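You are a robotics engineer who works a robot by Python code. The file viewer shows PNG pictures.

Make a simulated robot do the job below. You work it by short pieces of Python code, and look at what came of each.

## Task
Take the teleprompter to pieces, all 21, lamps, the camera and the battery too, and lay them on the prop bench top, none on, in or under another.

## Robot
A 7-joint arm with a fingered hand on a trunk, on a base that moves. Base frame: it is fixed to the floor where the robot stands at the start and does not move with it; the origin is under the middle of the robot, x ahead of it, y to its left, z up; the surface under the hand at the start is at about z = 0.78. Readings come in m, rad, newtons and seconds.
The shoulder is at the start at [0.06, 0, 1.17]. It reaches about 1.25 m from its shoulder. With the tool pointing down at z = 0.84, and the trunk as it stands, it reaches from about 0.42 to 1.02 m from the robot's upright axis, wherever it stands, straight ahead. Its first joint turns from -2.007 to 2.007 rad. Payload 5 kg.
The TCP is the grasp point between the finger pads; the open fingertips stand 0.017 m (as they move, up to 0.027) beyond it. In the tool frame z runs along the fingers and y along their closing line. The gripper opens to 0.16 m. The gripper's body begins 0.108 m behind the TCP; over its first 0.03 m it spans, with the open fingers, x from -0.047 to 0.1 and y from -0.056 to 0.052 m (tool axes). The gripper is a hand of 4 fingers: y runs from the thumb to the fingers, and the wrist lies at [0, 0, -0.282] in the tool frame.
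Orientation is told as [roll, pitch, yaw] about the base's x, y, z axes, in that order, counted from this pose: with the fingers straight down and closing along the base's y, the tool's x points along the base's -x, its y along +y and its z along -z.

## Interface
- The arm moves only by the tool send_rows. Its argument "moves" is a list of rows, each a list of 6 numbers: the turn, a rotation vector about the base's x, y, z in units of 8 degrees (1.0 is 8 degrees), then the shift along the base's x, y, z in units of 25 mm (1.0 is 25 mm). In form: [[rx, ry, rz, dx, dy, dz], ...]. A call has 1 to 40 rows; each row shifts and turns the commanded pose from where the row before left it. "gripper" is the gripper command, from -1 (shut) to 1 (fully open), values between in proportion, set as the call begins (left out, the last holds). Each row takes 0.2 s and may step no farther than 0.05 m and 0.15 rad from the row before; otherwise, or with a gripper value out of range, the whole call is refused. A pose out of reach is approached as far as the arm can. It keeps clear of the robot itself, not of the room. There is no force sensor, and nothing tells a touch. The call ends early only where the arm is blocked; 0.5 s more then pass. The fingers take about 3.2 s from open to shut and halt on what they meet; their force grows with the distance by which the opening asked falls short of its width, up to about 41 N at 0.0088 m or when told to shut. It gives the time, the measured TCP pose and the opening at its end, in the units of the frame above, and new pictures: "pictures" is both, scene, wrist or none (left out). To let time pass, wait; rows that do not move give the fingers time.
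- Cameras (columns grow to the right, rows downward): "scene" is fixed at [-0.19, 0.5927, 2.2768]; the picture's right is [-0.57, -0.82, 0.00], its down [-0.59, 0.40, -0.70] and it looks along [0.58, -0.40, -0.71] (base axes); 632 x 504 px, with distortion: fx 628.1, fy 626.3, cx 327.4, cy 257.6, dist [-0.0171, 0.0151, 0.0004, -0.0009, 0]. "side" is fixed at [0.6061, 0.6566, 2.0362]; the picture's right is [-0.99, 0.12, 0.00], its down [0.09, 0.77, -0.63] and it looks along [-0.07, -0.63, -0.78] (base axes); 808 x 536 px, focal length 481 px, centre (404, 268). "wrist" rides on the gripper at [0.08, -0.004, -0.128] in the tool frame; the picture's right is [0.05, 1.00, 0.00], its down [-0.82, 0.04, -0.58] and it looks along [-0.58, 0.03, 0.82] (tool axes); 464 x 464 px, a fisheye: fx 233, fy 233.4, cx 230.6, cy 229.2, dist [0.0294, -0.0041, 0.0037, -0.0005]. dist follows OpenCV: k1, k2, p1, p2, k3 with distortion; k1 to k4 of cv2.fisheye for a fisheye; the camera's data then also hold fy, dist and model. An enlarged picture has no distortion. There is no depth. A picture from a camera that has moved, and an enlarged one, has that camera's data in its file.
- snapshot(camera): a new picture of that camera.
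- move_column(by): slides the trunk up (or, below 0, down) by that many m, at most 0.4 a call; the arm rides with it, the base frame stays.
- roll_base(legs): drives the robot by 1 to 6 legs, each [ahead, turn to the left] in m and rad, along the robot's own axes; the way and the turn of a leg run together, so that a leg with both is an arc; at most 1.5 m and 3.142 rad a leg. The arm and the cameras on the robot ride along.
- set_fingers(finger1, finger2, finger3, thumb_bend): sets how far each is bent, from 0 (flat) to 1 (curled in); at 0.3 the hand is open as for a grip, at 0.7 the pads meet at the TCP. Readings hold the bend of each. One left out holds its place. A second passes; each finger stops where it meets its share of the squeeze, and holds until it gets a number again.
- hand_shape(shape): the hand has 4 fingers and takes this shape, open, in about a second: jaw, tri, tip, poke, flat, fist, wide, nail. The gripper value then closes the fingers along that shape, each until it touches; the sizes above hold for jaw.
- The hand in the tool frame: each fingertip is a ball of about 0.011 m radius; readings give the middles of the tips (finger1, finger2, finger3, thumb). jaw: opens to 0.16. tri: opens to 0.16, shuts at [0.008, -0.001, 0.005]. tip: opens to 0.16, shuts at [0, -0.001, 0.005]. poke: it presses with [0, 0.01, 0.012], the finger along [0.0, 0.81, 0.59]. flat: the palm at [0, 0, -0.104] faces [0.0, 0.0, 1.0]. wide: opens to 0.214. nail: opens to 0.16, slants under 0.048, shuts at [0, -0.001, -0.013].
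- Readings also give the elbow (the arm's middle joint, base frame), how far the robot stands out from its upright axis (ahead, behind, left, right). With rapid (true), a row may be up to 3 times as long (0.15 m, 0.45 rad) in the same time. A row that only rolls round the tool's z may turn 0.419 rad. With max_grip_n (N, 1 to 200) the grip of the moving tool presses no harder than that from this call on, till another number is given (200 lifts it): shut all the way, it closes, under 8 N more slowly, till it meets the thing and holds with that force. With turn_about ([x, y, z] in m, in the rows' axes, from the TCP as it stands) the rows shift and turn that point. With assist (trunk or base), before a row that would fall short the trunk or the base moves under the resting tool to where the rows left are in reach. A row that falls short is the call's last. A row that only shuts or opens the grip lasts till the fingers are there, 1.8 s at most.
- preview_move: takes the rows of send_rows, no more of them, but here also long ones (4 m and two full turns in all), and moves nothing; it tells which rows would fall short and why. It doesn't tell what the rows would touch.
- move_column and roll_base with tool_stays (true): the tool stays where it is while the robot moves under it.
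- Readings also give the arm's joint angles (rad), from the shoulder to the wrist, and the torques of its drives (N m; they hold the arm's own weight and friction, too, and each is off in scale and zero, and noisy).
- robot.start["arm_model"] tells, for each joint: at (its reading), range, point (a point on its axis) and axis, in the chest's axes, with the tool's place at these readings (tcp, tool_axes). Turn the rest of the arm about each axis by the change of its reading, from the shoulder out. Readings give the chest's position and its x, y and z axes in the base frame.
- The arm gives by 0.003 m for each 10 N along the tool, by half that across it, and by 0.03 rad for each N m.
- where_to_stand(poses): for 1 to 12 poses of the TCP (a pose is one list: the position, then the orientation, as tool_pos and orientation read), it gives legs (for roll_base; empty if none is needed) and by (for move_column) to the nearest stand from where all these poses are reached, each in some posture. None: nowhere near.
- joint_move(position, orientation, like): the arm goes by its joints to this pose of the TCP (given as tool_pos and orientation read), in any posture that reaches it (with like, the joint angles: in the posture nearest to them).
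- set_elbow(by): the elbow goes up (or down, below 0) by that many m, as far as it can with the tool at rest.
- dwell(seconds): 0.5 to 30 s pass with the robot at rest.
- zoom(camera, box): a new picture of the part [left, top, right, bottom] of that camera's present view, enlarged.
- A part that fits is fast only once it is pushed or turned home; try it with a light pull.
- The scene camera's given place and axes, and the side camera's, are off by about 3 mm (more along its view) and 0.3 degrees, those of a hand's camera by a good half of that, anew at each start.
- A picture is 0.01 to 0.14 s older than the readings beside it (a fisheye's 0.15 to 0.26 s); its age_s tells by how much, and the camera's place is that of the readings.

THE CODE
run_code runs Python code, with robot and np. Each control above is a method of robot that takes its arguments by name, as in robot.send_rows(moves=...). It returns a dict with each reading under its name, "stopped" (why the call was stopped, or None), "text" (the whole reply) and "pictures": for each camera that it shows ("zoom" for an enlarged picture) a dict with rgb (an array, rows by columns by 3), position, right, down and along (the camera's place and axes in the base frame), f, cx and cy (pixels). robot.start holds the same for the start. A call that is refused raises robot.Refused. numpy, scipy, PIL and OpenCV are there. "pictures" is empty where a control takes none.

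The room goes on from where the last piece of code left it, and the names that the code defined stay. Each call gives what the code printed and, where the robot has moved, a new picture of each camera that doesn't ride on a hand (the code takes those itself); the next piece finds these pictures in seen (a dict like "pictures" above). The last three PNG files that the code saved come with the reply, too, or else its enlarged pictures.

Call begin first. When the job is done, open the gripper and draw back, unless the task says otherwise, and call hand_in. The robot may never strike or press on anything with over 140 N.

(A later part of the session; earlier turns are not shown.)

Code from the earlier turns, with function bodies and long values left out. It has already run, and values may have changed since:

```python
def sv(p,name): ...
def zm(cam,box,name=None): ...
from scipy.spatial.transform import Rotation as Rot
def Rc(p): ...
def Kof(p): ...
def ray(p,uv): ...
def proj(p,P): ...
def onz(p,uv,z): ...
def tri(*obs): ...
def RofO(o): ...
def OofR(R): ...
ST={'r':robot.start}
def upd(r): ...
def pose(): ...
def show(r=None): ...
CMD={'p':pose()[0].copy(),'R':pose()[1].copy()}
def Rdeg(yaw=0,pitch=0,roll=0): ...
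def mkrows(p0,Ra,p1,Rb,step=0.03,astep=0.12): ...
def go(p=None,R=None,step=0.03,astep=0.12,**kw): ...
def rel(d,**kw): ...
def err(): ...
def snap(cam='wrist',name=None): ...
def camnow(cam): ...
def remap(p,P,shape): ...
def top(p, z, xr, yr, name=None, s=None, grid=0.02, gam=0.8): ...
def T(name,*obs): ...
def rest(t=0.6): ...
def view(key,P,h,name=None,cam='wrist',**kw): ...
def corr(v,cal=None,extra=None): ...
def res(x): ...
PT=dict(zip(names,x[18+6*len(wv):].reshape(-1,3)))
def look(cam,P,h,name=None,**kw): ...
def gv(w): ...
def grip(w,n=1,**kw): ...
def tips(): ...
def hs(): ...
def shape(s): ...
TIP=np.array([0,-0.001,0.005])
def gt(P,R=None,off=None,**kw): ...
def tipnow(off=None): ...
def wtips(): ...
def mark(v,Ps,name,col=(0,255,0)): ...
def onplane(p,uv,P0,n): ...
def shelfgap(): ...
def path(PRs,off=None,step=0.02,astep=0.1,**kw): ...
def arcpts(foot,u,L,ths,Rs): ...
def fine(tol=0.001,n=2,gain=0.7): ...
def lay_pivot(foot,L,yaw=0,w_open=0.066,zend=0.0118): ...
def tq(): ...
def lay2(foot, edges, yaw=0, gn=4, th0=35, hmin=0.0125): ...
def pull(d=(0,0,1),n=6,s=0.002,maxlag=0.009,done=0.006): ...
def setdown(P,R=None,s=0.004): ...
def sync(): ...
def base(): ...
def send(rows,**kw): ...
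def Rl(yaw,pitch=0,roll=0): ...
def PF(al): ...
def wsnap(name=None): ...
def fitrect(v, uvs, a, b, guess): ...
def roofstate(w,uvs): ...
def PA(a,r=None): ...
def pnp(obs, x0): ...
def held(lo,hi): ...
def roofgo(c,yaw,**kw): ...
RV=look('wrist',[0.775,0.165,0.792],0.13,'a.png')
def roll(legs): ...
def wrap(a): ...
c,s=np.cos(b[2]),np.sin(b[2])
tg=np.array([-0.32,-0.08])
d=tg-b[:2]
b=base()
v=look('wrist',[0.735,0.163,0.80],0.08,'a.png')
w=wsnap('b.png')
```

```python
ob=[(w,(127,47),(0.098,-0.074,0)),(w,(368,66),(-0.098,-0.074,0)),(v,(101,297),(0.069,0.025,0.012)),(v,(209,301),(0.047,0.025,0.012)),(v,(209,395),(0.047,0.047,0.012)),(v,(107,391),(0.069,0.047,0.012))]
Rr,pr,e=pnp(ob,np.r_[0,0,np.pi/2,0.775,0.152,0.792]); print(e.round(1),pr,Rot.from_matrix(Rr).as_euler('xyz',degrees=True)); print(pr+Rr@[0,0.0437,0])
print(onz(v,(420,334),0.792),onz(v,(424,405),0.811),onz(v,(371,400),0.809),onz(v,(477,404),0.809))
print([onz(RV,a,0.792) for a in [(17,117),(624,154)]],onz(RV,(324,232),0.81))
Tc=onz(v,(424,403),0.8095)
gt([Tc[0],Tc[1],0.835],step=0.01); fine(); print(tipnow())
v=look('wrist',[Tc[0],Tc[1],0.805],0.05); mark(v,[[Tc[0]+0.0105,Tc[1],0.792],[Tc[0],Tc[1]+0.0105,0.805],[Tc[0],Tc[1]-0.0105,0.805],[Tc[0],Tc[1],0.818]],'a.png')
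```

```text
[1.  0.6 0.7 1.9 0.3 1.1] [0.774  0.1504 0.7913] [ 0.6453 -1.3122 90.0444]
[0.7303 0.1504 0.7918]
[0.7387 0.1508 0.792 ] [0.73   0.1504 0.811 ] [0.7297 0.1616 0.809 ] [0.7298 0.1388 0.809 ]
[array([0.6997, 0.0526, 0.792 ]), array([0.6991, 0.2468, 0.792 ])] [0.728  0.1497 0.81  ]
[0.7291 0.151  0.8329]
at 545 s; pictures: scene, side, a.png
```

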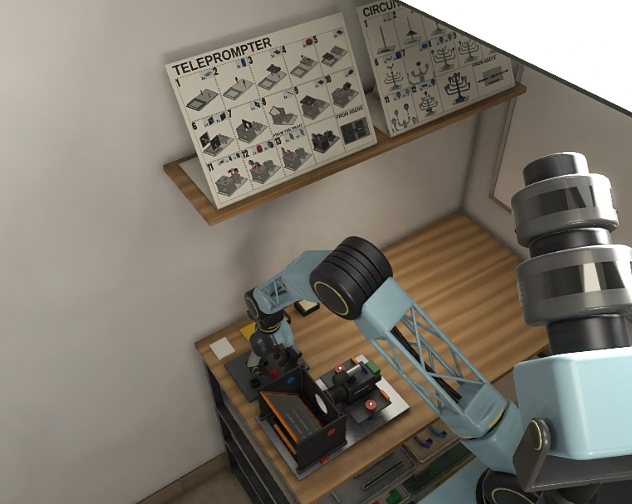

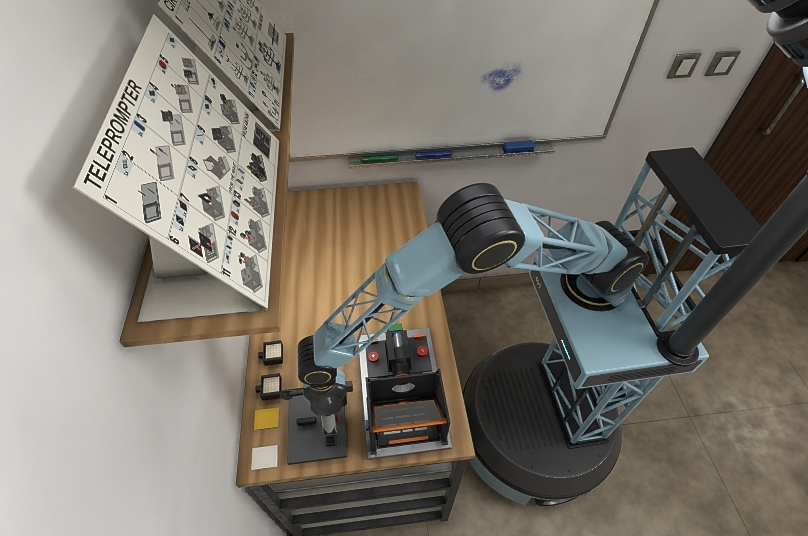

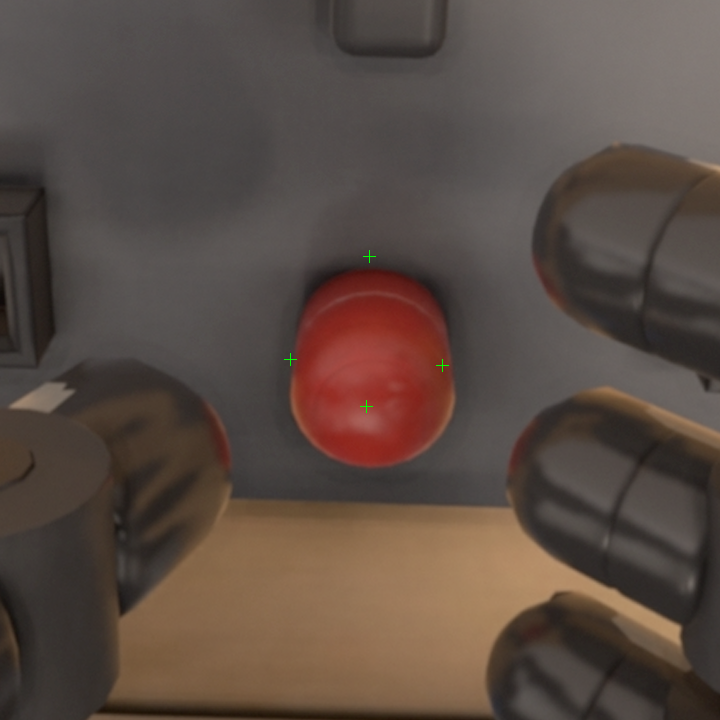

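```python
Tc=np.array([0.729,0.1497,0.8065])
gt(Tc,step=0.006); fine(); print(tipnow())
send([[0]*6],gripper=gv(0.010),max_grip_n=25); rest(1.0); hs(); print(wtips(),tq())
look('wrist',Tc,0.05,'a.png')
# lean the wrist toward +x about the pinch
Pp=CMD['p']+CMD['R']@TIP
for a in (3,5,7,9):
    gt(Pp,Rl(-180,-a)); rest(0.5); print(a,wtips()[:,2],np.degrees(ST['r']['orientation']).round(1),ST['r']['gripper_width'],tq())
look('wrist',Tc,0.05,'b.png'); look('side',Tc,0.08,'c.png')
```

```text
[0.7297 0.1502 0.8062]
w 0.0128 bend [0.73, 0.64, 0.72, 0.67] tips [[0.0304, 0.005, 0.0026], [-0.0003, 0.0229, 0.007], [-0.0302, 0.0057, 0.0023], [-0.0005, -0.0158, 0.0029]]
[[0.7603 0.1443 0.8085]
 [0.7295 0.1265 0.8044]
 [0.6997 0.1438 0.8092]
 [0.7294 0.1652 0.8083]] [  1.52 -45.38  -4.03 -11.43  -0.11  -0.5   -0.02]
3 [0.8045 0.8045 0.8085 0.8082] [  0.1  -3.4 180. ] 0.0118 [  0.43 -45.65  -1.95 -11.32   0.2   -0.28   0.01]
5 [0.8036 0.804  0.8087 0.8081] [  0.1  -5.  180. ] 0.0117 [  0.75 -46.41  -2.99 -11.94  -0.04  -0.1   -0.04]
7 [0.8043 0.8045 0.8112 0.8072] [  0.3  -7.  180. ] 0.0117 [  0.35 -44.68  -2.7  -11.03   0.08   0.05  -0.03]
9 [0.8047 0.8062 0.8127 0.8066] [  0.   -8.8 179.9] 0.0118 [  1.04 -46.19  -2.68 -11.26   0.01   0.17   0.  ]
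at 556 s; pictures: scene, side, a.png, b.png, c.png
```

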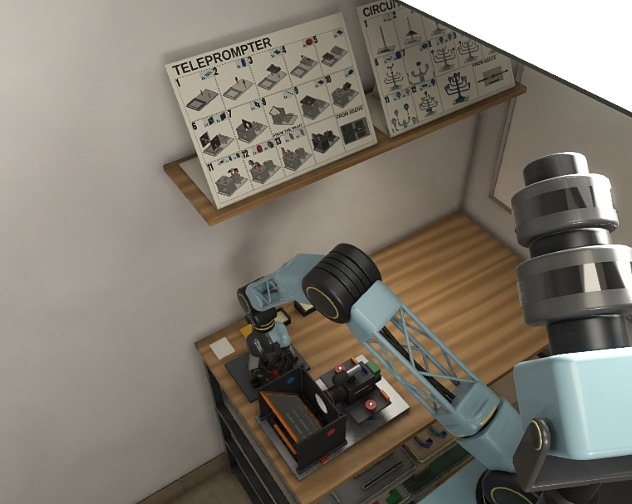

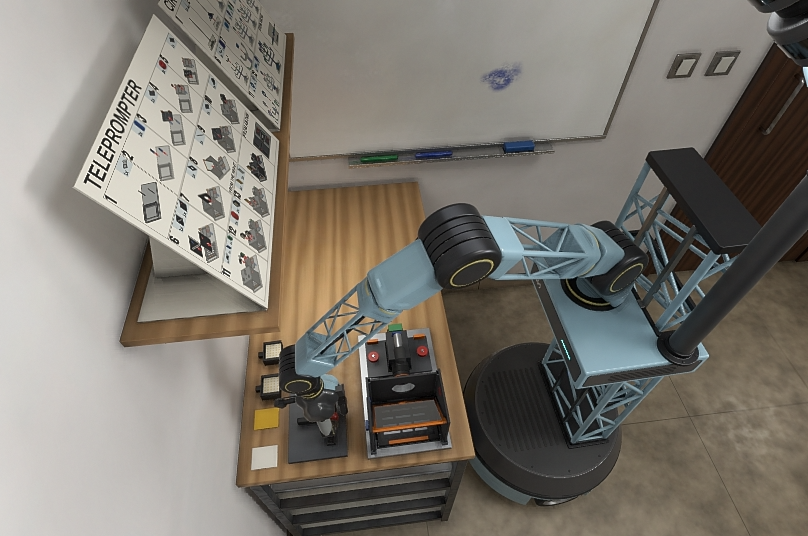

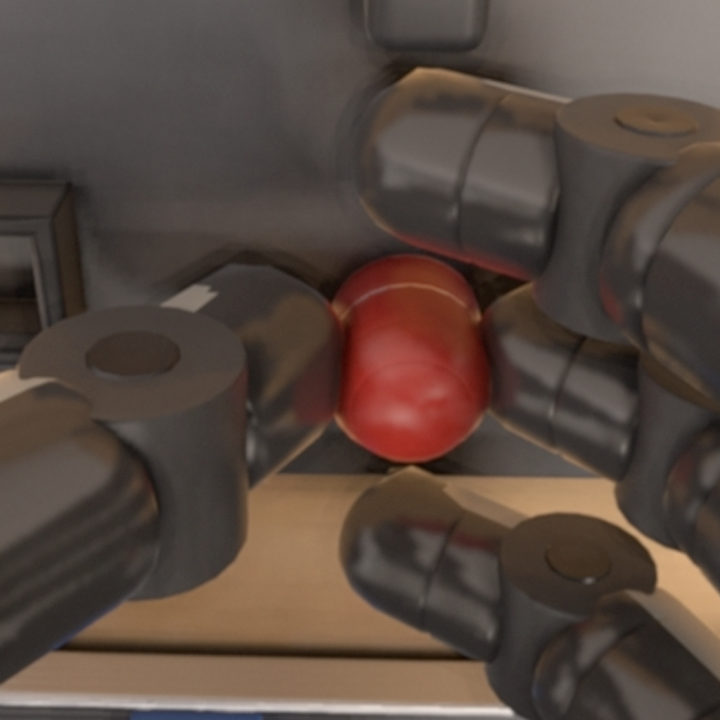

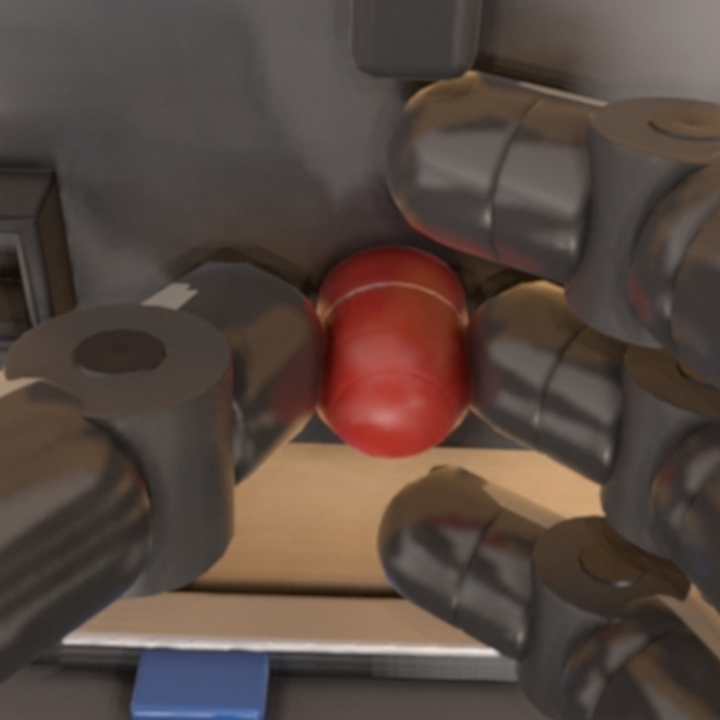

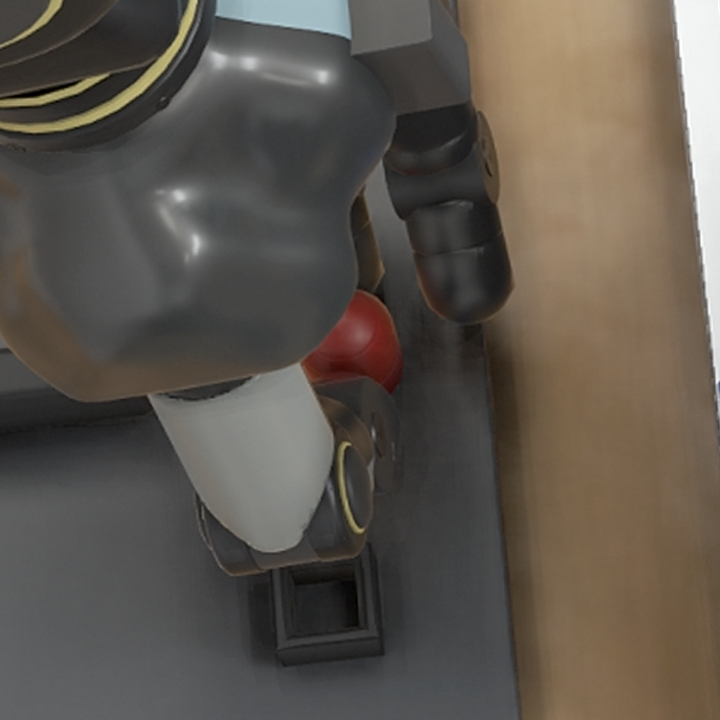

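```python
for a in (11,13,15,17):
    gt(Pp+[0,0,0.0002*(a-9)],Rl(-180,-a)); rest(0.5); print(a,wtips()[:,2],tips()[0],np.degrees(ST['r']['orientation']).round(1),ST['r']['gripper_width'],tq())
look('wrist',Tc,0.05,'b.png'); look('side',Tc,0.08,'c.png'); look('scene',Tc,0.08,'a.png')
```

```text
11 [0.8044 0.8064 0.8137 0.8065] [0.0294 0.0097 0.0027] [  0.6 -10.5 179.8] 0.0117 [  1.22 -44.87  -3.12 -10.07  -0.06   0.44  -0.03]
13 [0.8052 0.8084 0.8168 0.8089] [0.03   0.009  0.0028] [  0.  -12.6 179.8] 0.0113 [  0.77 -45.19  -2.42 -10.8    0.02   0.43  -0.06]
15 [0.8046 0.8088 0.818  0.8091] [0.0296 0.0085 0.0029] [  0.2 -14.4 179.6] 0.0116 [  1.19 -44.92  -3.85 -10.89  -0.26  -0.35   0.01]
17 [0.8051 0.8118 0.8221 0.8136] [0.0293 0.0098 0.0043] [   0.4  -16.7 -179.8] 0.0117 [  1.12 -44.42  -2.84 -11.19   0.01   0.01  -0.01]
at 560 s; pictures: scene, side, b.png, c.png, a.png
```

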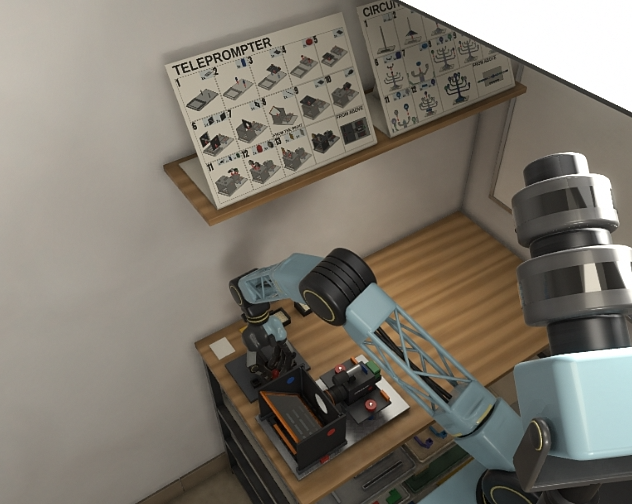

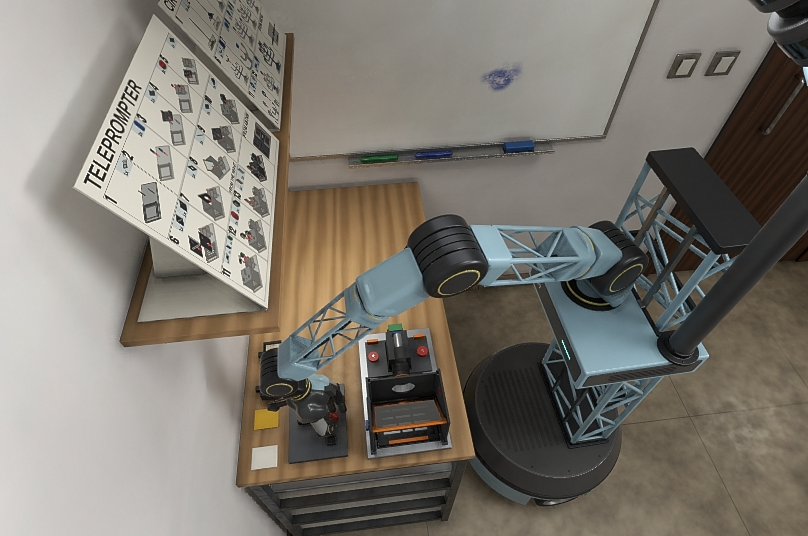

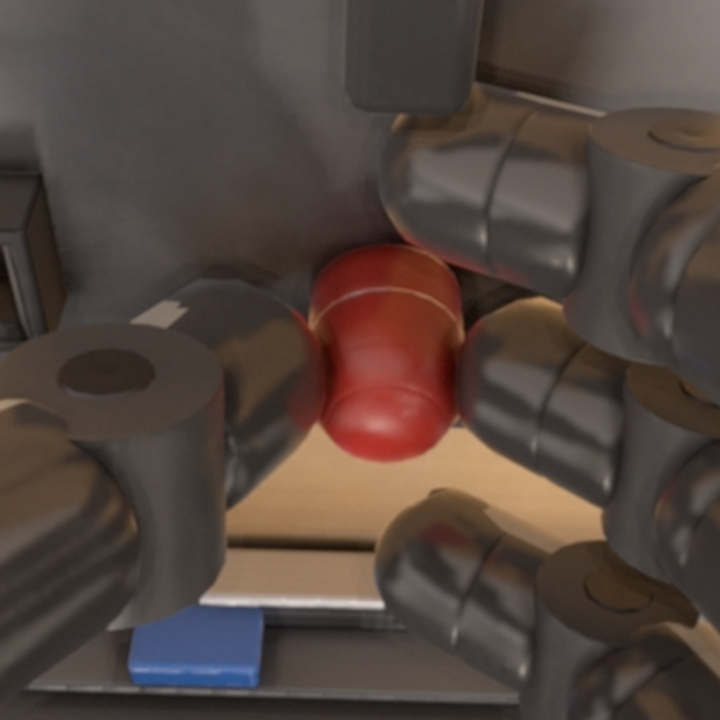

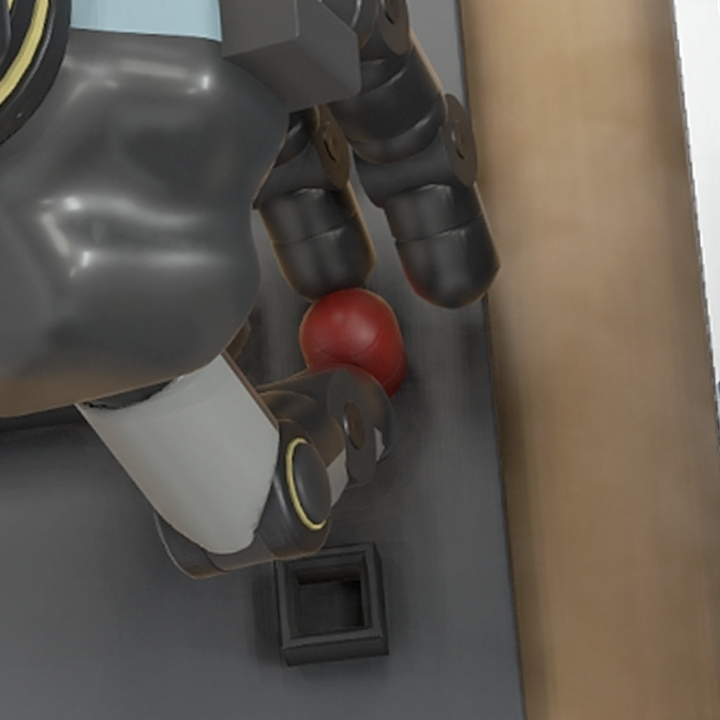

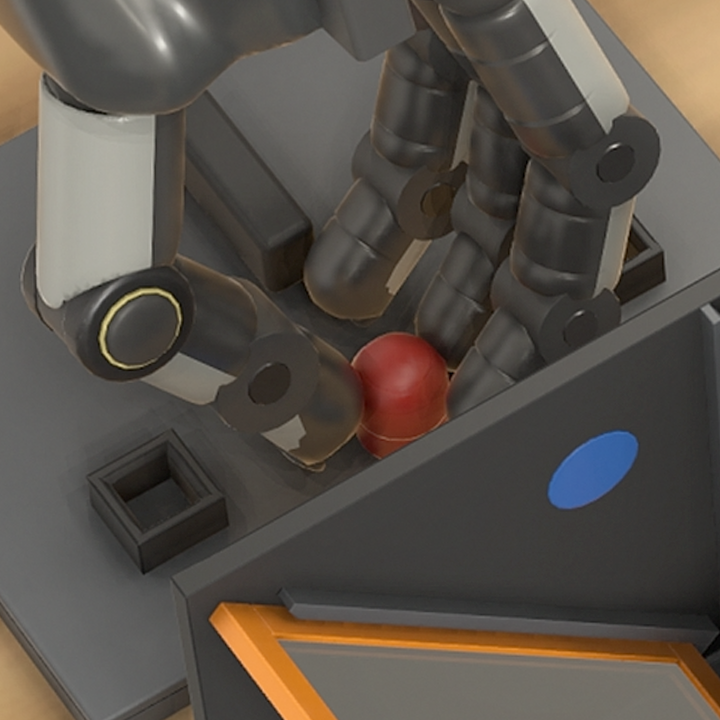

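```python
rel([0,0,0.012],step=0.003); rest(); hs()
look('wrist',Tc,0.05,'b.png'); look('side',Tc,0.08,'c.png'); look('scene',Tc,0.08,'a.png')
```

```text
w 0.0113 bend [0.7, 0.65, 0.7, 0.67] tips [[0.03, 0.0111, 0.0053], [0.0001, 0.0212, 0.0062], [-0.0295, 0.0122, 0.0042], [0.0003, -0.0177, 0.0044]]
at 562 s; pictures: scene, side, b.png, c.png, a.png
```

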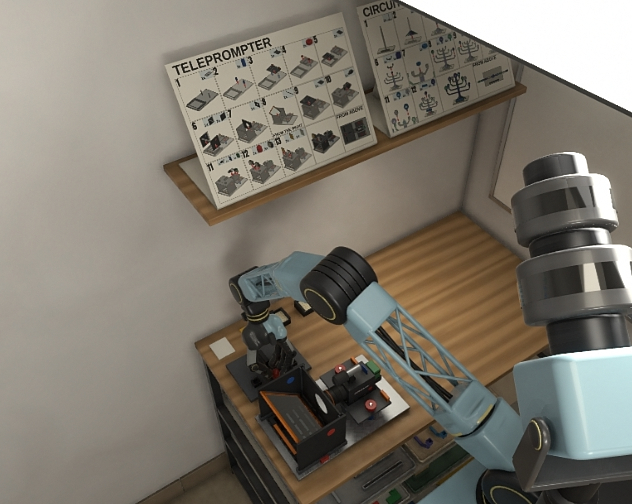

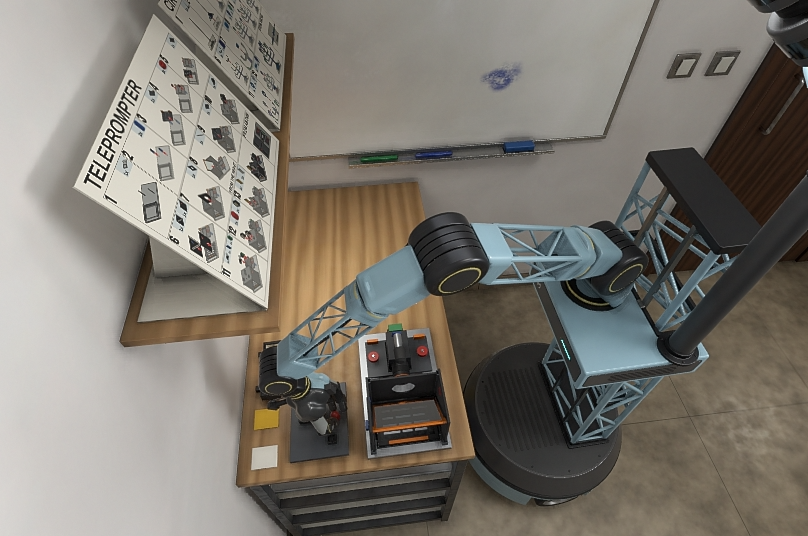

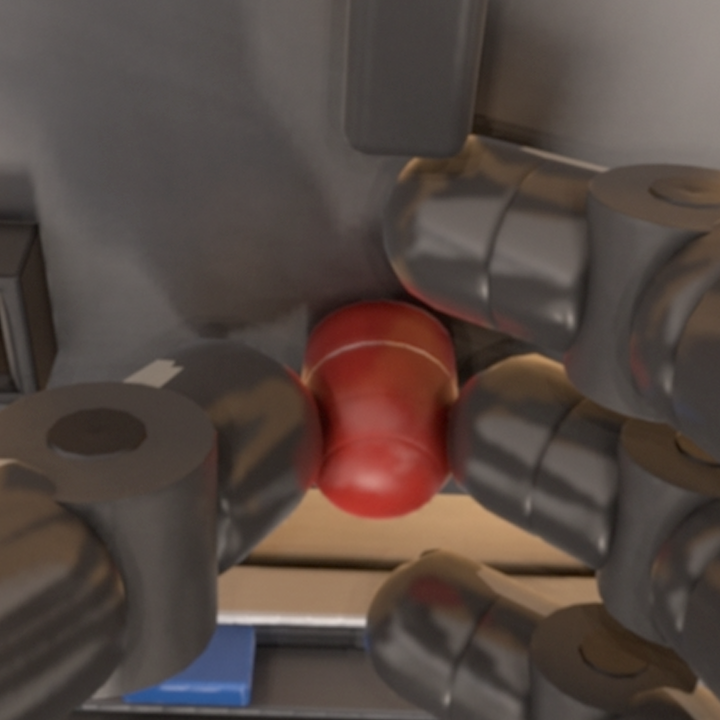

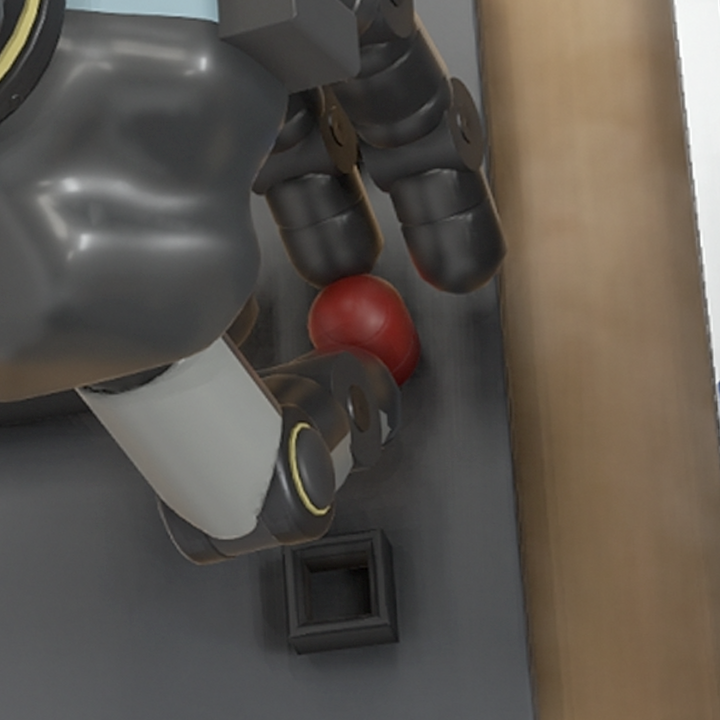

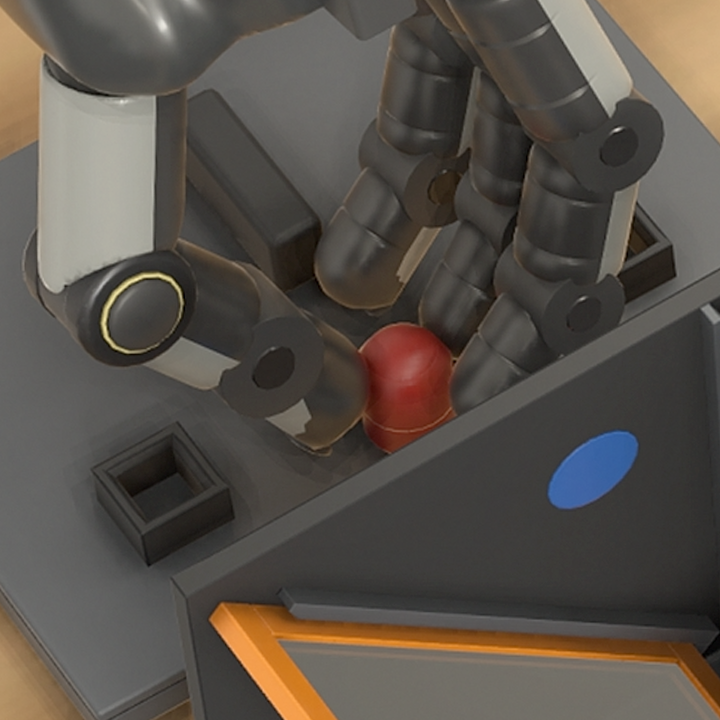

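```python
rel([0,0,-0.012],step=0.003); rest(0.5); grip(0.033); grip(0.033); rest(0.5)
gt(Tc+[0,0,0.03],step=0.008); gt(Tc+[0,0,0.03],Rl(-180,-4)); shape('tri'); grip(0.033); grip(0.033); grip(0.033); fine(); hs()
v=look('wrist',Tc,0.05); mark(v,[[Tc[0]+0.0105,Tc[1],0.792],[Tc[0],Tc[1]+0.0105,0.805],[Tc[0],Tc[1]-0.0105,0.805],[Tc[0],Tc[1],0.818]],'a.png')
look('side',Tc,0.05,'c.png'); look('scene',Tc,0.05,'b.png')
```

```text
w 0.0319 bend [0.62, 0.62, 0.03, 0.62] tips [[0.0295, 0.0268, 0.0063], [-0.0002, 0.0264, 0.0066], [-0.03, 0.121, -0.012], [0.0001, -0.0291, 0.0036]]
at 576 s; pictures: scene, side, a.png, c.png, b.png
```

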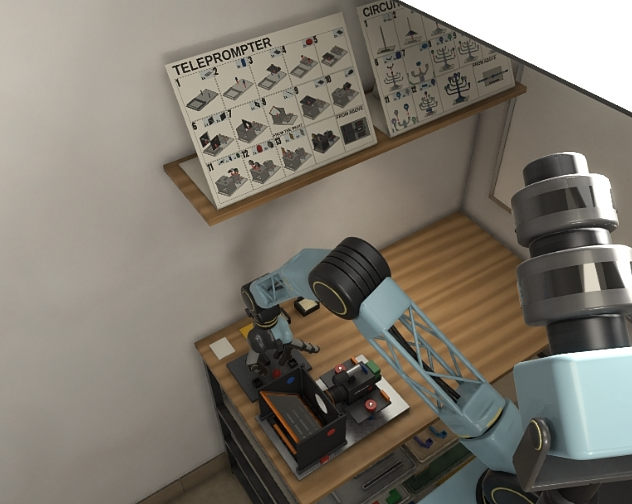

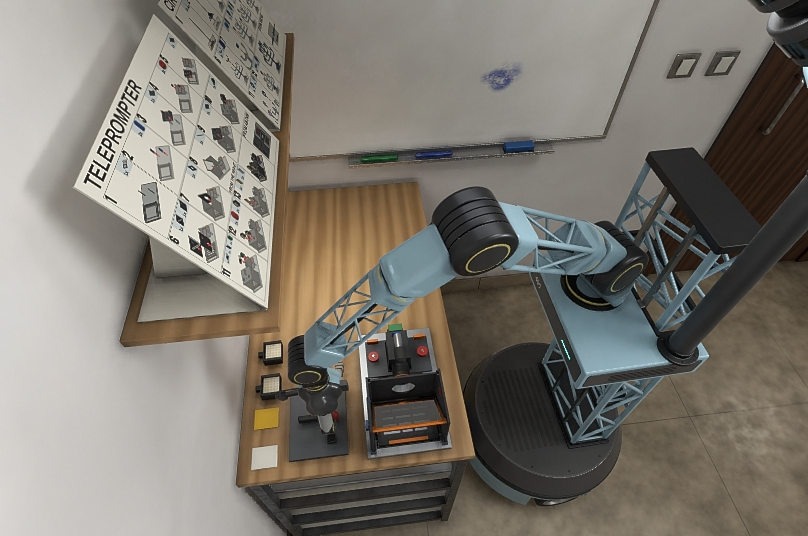

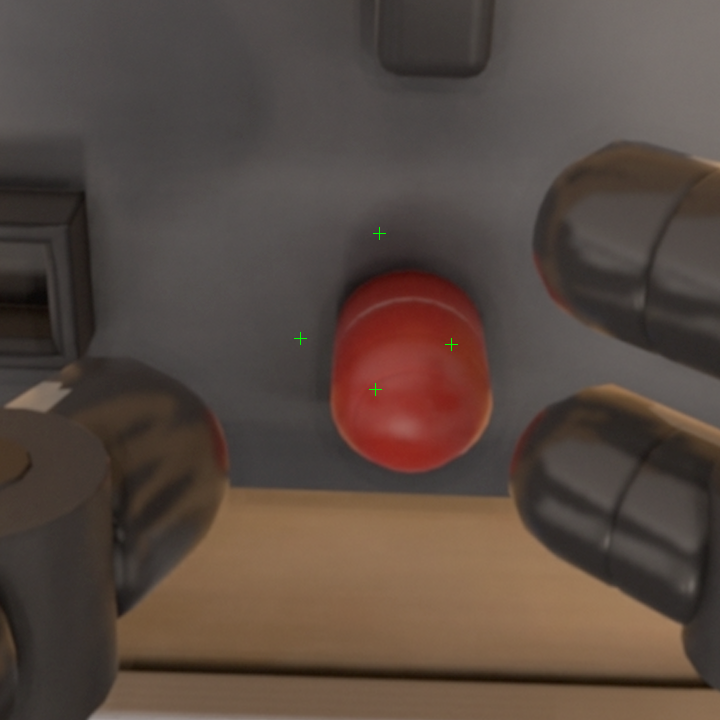

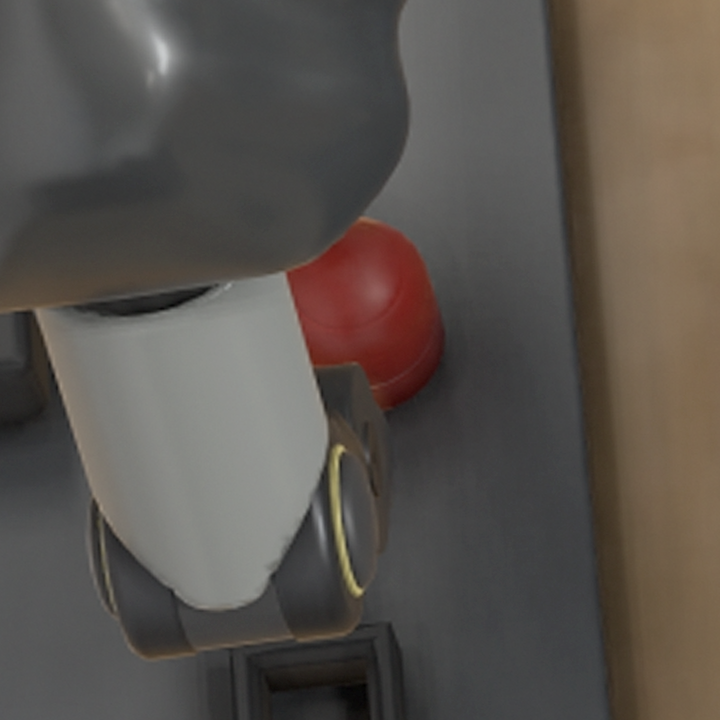

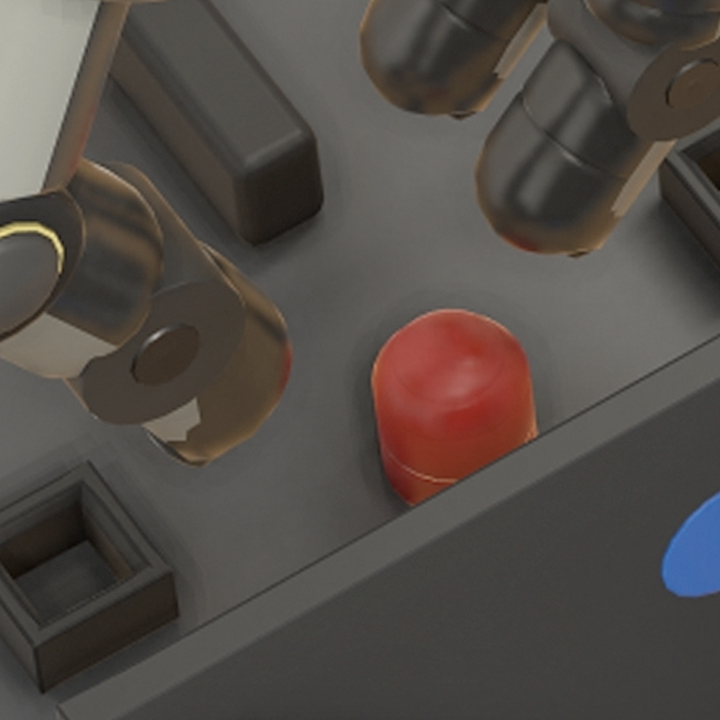

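```python
a_=onz(v,(410,270),0.792); b_=onz(v,(331,395),0.809); c_=onz(v,(492,400),0.809); print(a_,b_,c_)
Tc=np.array([(a_[0]-0.009+(b_[0]+c_[0])/2)/2,(b_[1]+c_[1])/2,0.8065]); print(Tc)
gt(Tc+[0,0,0.015],step=0.006); gt(Tc,step=0.004); fine(); print(tipnow())
send([[0]*6],gripper=-1,max_grip_n=41); rest(1.5); hs(); print(wtips(),tq())
look('scene',Tc,0.05,'a.png')
Pp=CMD['p']+CMD['R']@TIP
for a in (6,8,10,12,14):
    gt(Pp,Rl(-180,-a)); rest(0.5); print(a,wtips()[:,2],tips()[0],np.degrees(ST['r']['orientation']).round(1),ST['r']['gripper_width'],tq())
look('wrist',Tc,0.05,'b.png'); look('scene',Tc,0.05,'c.png')
```

```text
[0.7338 0.1449 0.792 ] [0.7224 0.1555 0.809 ] [0.7226 0.1333 0.809 ]
[0.7237 0.1444 0.8065]
[0.725  0.1449 0.8072]
w 0.0104 bend [0.8, 0.65, 0.17, 0.66] tips [[0.0301, -0.015, -0.0058], [0.0003, 0.0214, 0.0062], [-0.0296, 0.1071, -0.0016], [0.0002, -0.0175, 0.002]]
[[0.7551 0.1589 0.8151]
 [0.7244 0.1225 0.8054]
 [0.695  0.0368 0.8155]
 [0.7247 0.1614 0.8096]] [  1.49 -45.34  -4.26 -11.64  -0.21  -0.18   0.05]
6 [0.814  0.8054 0.8105 0.8094] [ 0.0301 -0.015  -0.0058] [  0.2  -6.1 180. ] 0.0102 [  0.49 -45.99  -2.82 -10.99  -0.01  -0.08   0.03]
8 [0.8131 0.8056 0.8118 0.8086] [ 0.0301 -0.015  -0.0058] [   0.2   -8.1 -180. ] 0.0098 [  1.37 -46.49  -2.62 -11.79   0.18  -0.08  -0.05]
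10 [0.8124 0.8058 0.8129 0.8088] [ 0.0301 -0.015  -0.0058] [   0.2   -9.8 -179.9] 0.0097 [  0.74 -47.05  -2.9  -11.67   0.13   0.08   0.03]
12 [0.8107 0.805  0.8131 0.808 ] [ 0.0301 -0.015  -0.0058] [   0.2  -11.6 -179.9] 0.0099 [  1.27 -45.73  -3.16 -10.61   0.04   0.18   0.04]
14 [0.8106 0.8052 0.8143 0.8083] [ 0.0296 -0.0159 -0.0066] [  0.1 -13.9 180. ] 0.0099 [  0.44 -48.04  -2.94 -11.74   0.15   0.38   0.01]
at 589 s; pictures: scene, side, a.png, b.png, c.png
```

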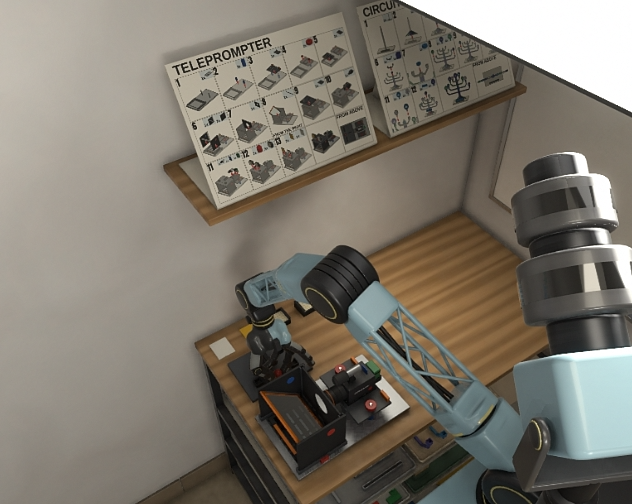

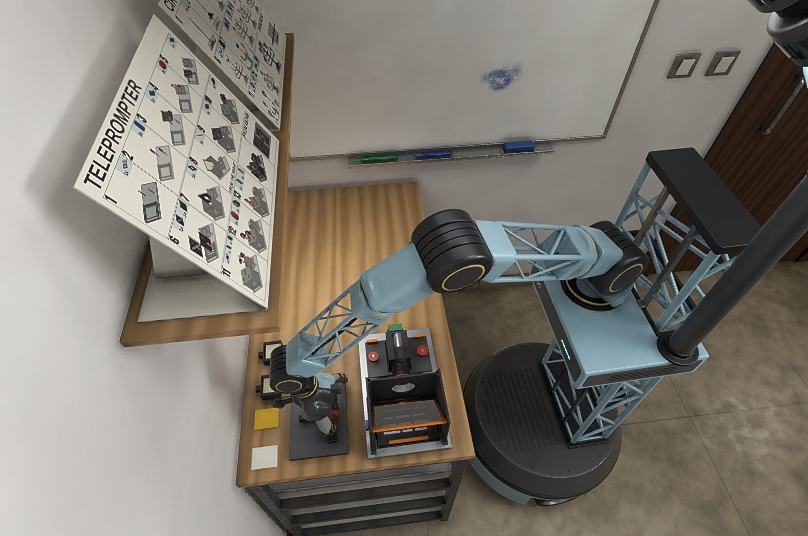

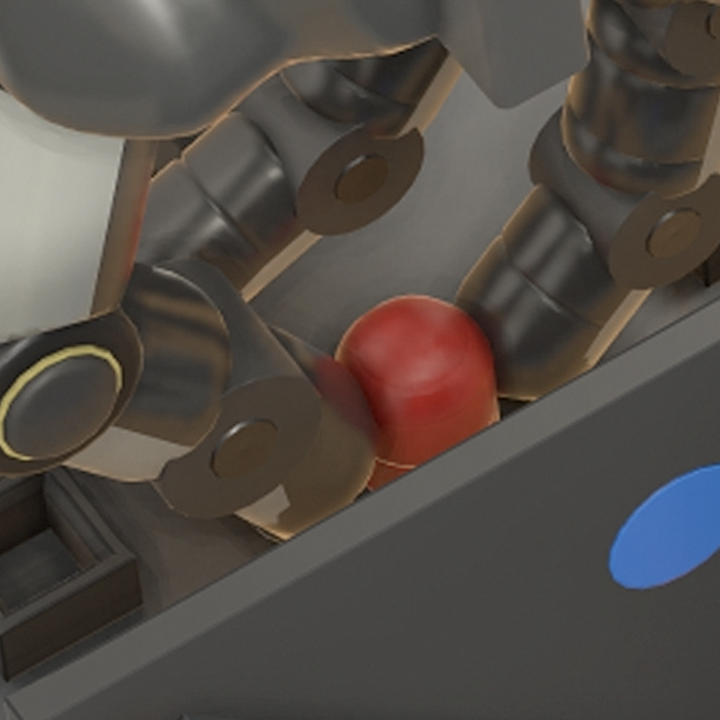

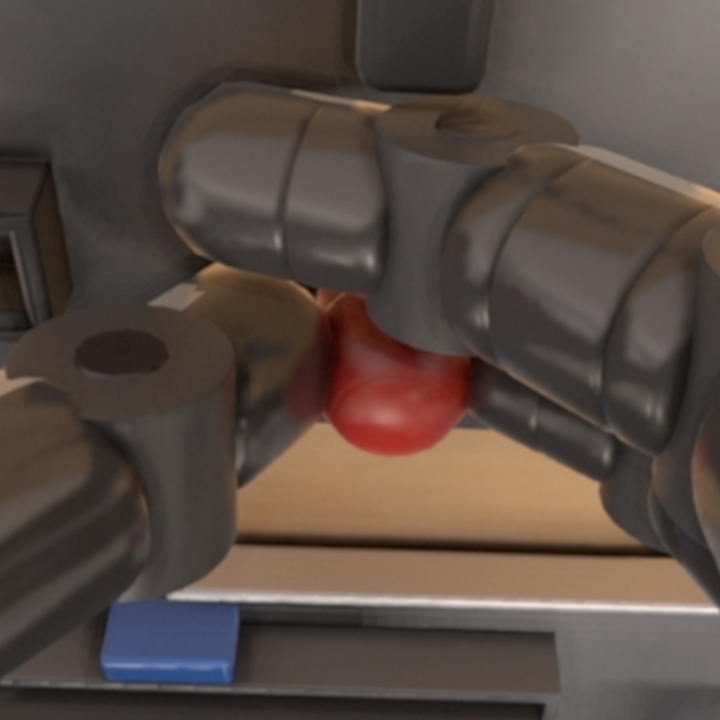

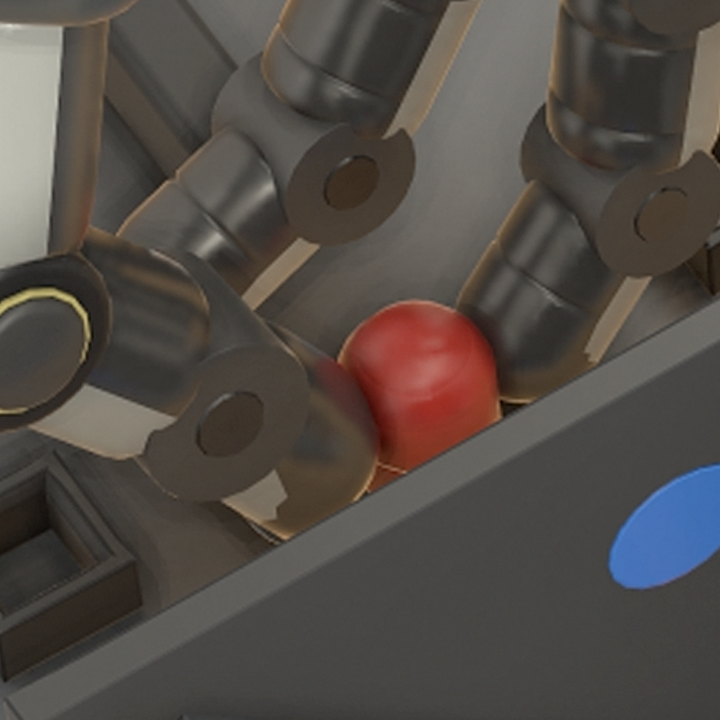

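```python
for b1 in (0.77,0.745,0.72,0.70):
    r=upd(robot.set_fingers(finger1=b1)); print(b1,r['bend'],wtips()[:,2],tips()[[0,1,3]].ravel(),tq())
look('wrist',Tc,0.05,'b.png'); look('scene',Tc,0.05,'c.png')
```

```text
0.77 [0.77, 0.65, 0.26, 0.66] [0.8083 0.8052 0.8143 0.8083] [ 0.03   -0.004  -0.0044  0.0003  0.0214  0.0062  0.     -0.0183  0.0031] [  0.67 -48.08  -2.57 -11.76   0.14   0.47   0.  ]
0.745 [0.74, 0.63, 0.26, 0.68] [0.8057 0.8055 0.8155 0.8103] [ 0.0295  0.0023 -0.0001 -0.0007  0.0247  0.0075  0.0007 -0.0125  0.0023] [  2.16 -45.11  -3.87 -11.14  -0.47   0.07   0.02]
0.72 [0.73, 0.6, 0.26, 0.69] [0.8056 0.8056 0.8168 0.8152] [ 0.0298  0.004   0.0019  0.0007  0.0292  0.0088 -0.0004 -0.0094 -0.0006] [  3.11 -42.85  -4.7  -10.45  -0.73  -0.48   0.07]
0.7 [0.73, 0.6, 0.26, 0.69] [0.8065 0.8064 0.8168 0.8142] [ 0.0297  0.0049  0.0012 -0.0003  0.0307  0.0084  0.0001 -0.008   0.0005] [  3.76 -42.39  -4.5   -9.5   -0.7   -0.33   0.19]
at 593 s; pictures: scene, side, b.png, c.png
```

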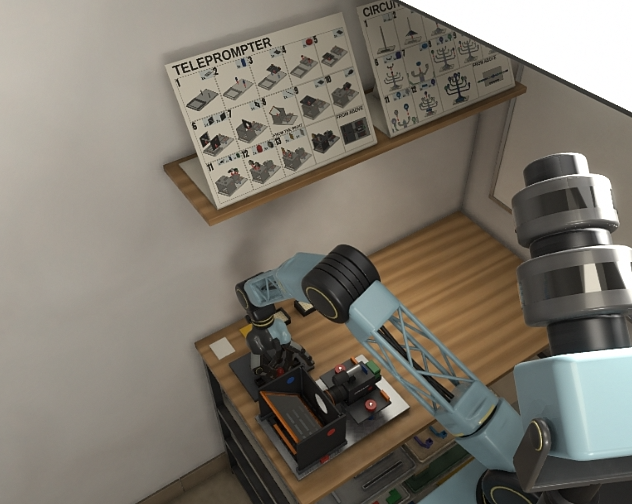

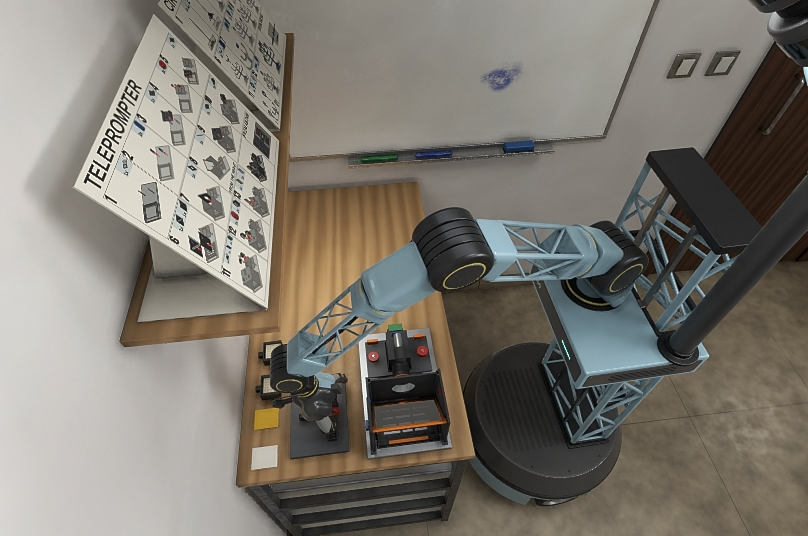

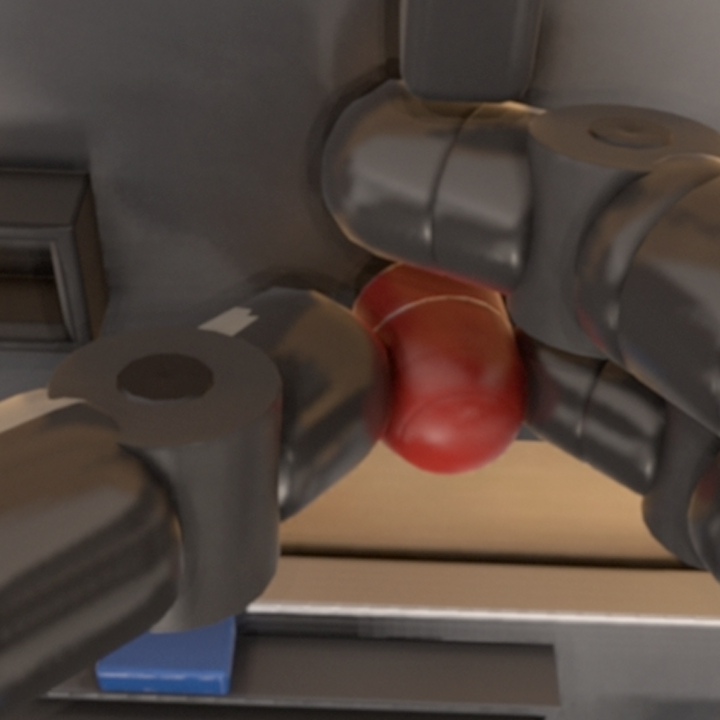

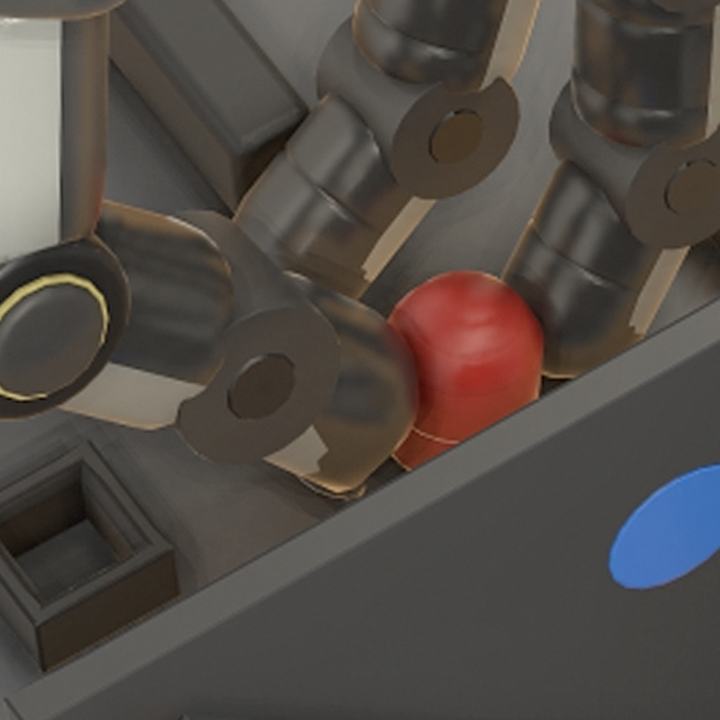

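```python
for i in range(4):
    rel([0,0,0.003]); rest(0.5); print(wtips()[:,2],tips()[[0,1,3]].ravel(),tq())
look('wrist',Tc,0.05,'b.png'); look('scene',Tc,0.05,'c.png'); look('side',Tc,0.12,'a.png')
```

```text
[0.8062 0.8085 0.8197 0.8191] [ 0.0301  0.0104  0.0041  0.      0.0323  0.009   0.0002 -0.0053 -0.0018] [  2.02 -43.18  -3.95 -10.45  -0.36  -0.05   0.17]
[0.8046 0.8085 0.82   0.8191] [ 0.0304  0.0029  0.0056  0.      0.0323  0.009   0.0002 -0.0053 -0.0018] [  0.8  -44.23  -3.26 -10.42  -0.14   0.     0.05]
[0.8048 0.8089 0.8203 0.8195] [ 0.03    0.0152  0.0057  0.      0.0323  0.009   0.0002 -0.0053 -0.0018] [ -0.48 -47.1   -2.61 -11.62   0.12   0.04   0.04]
[0.8088 0.8128 0.8242 0.8235] [ 0.03    0.0075  0.0057  0.      0.0323  0.009   0.0002 -0.0053 -0.0018] [  0.82 -48.16  -3.43 -12.46  -0.13   0.19   0.01]
at 597 s; pictures: scene, side, b.png, c.png, a.png
```

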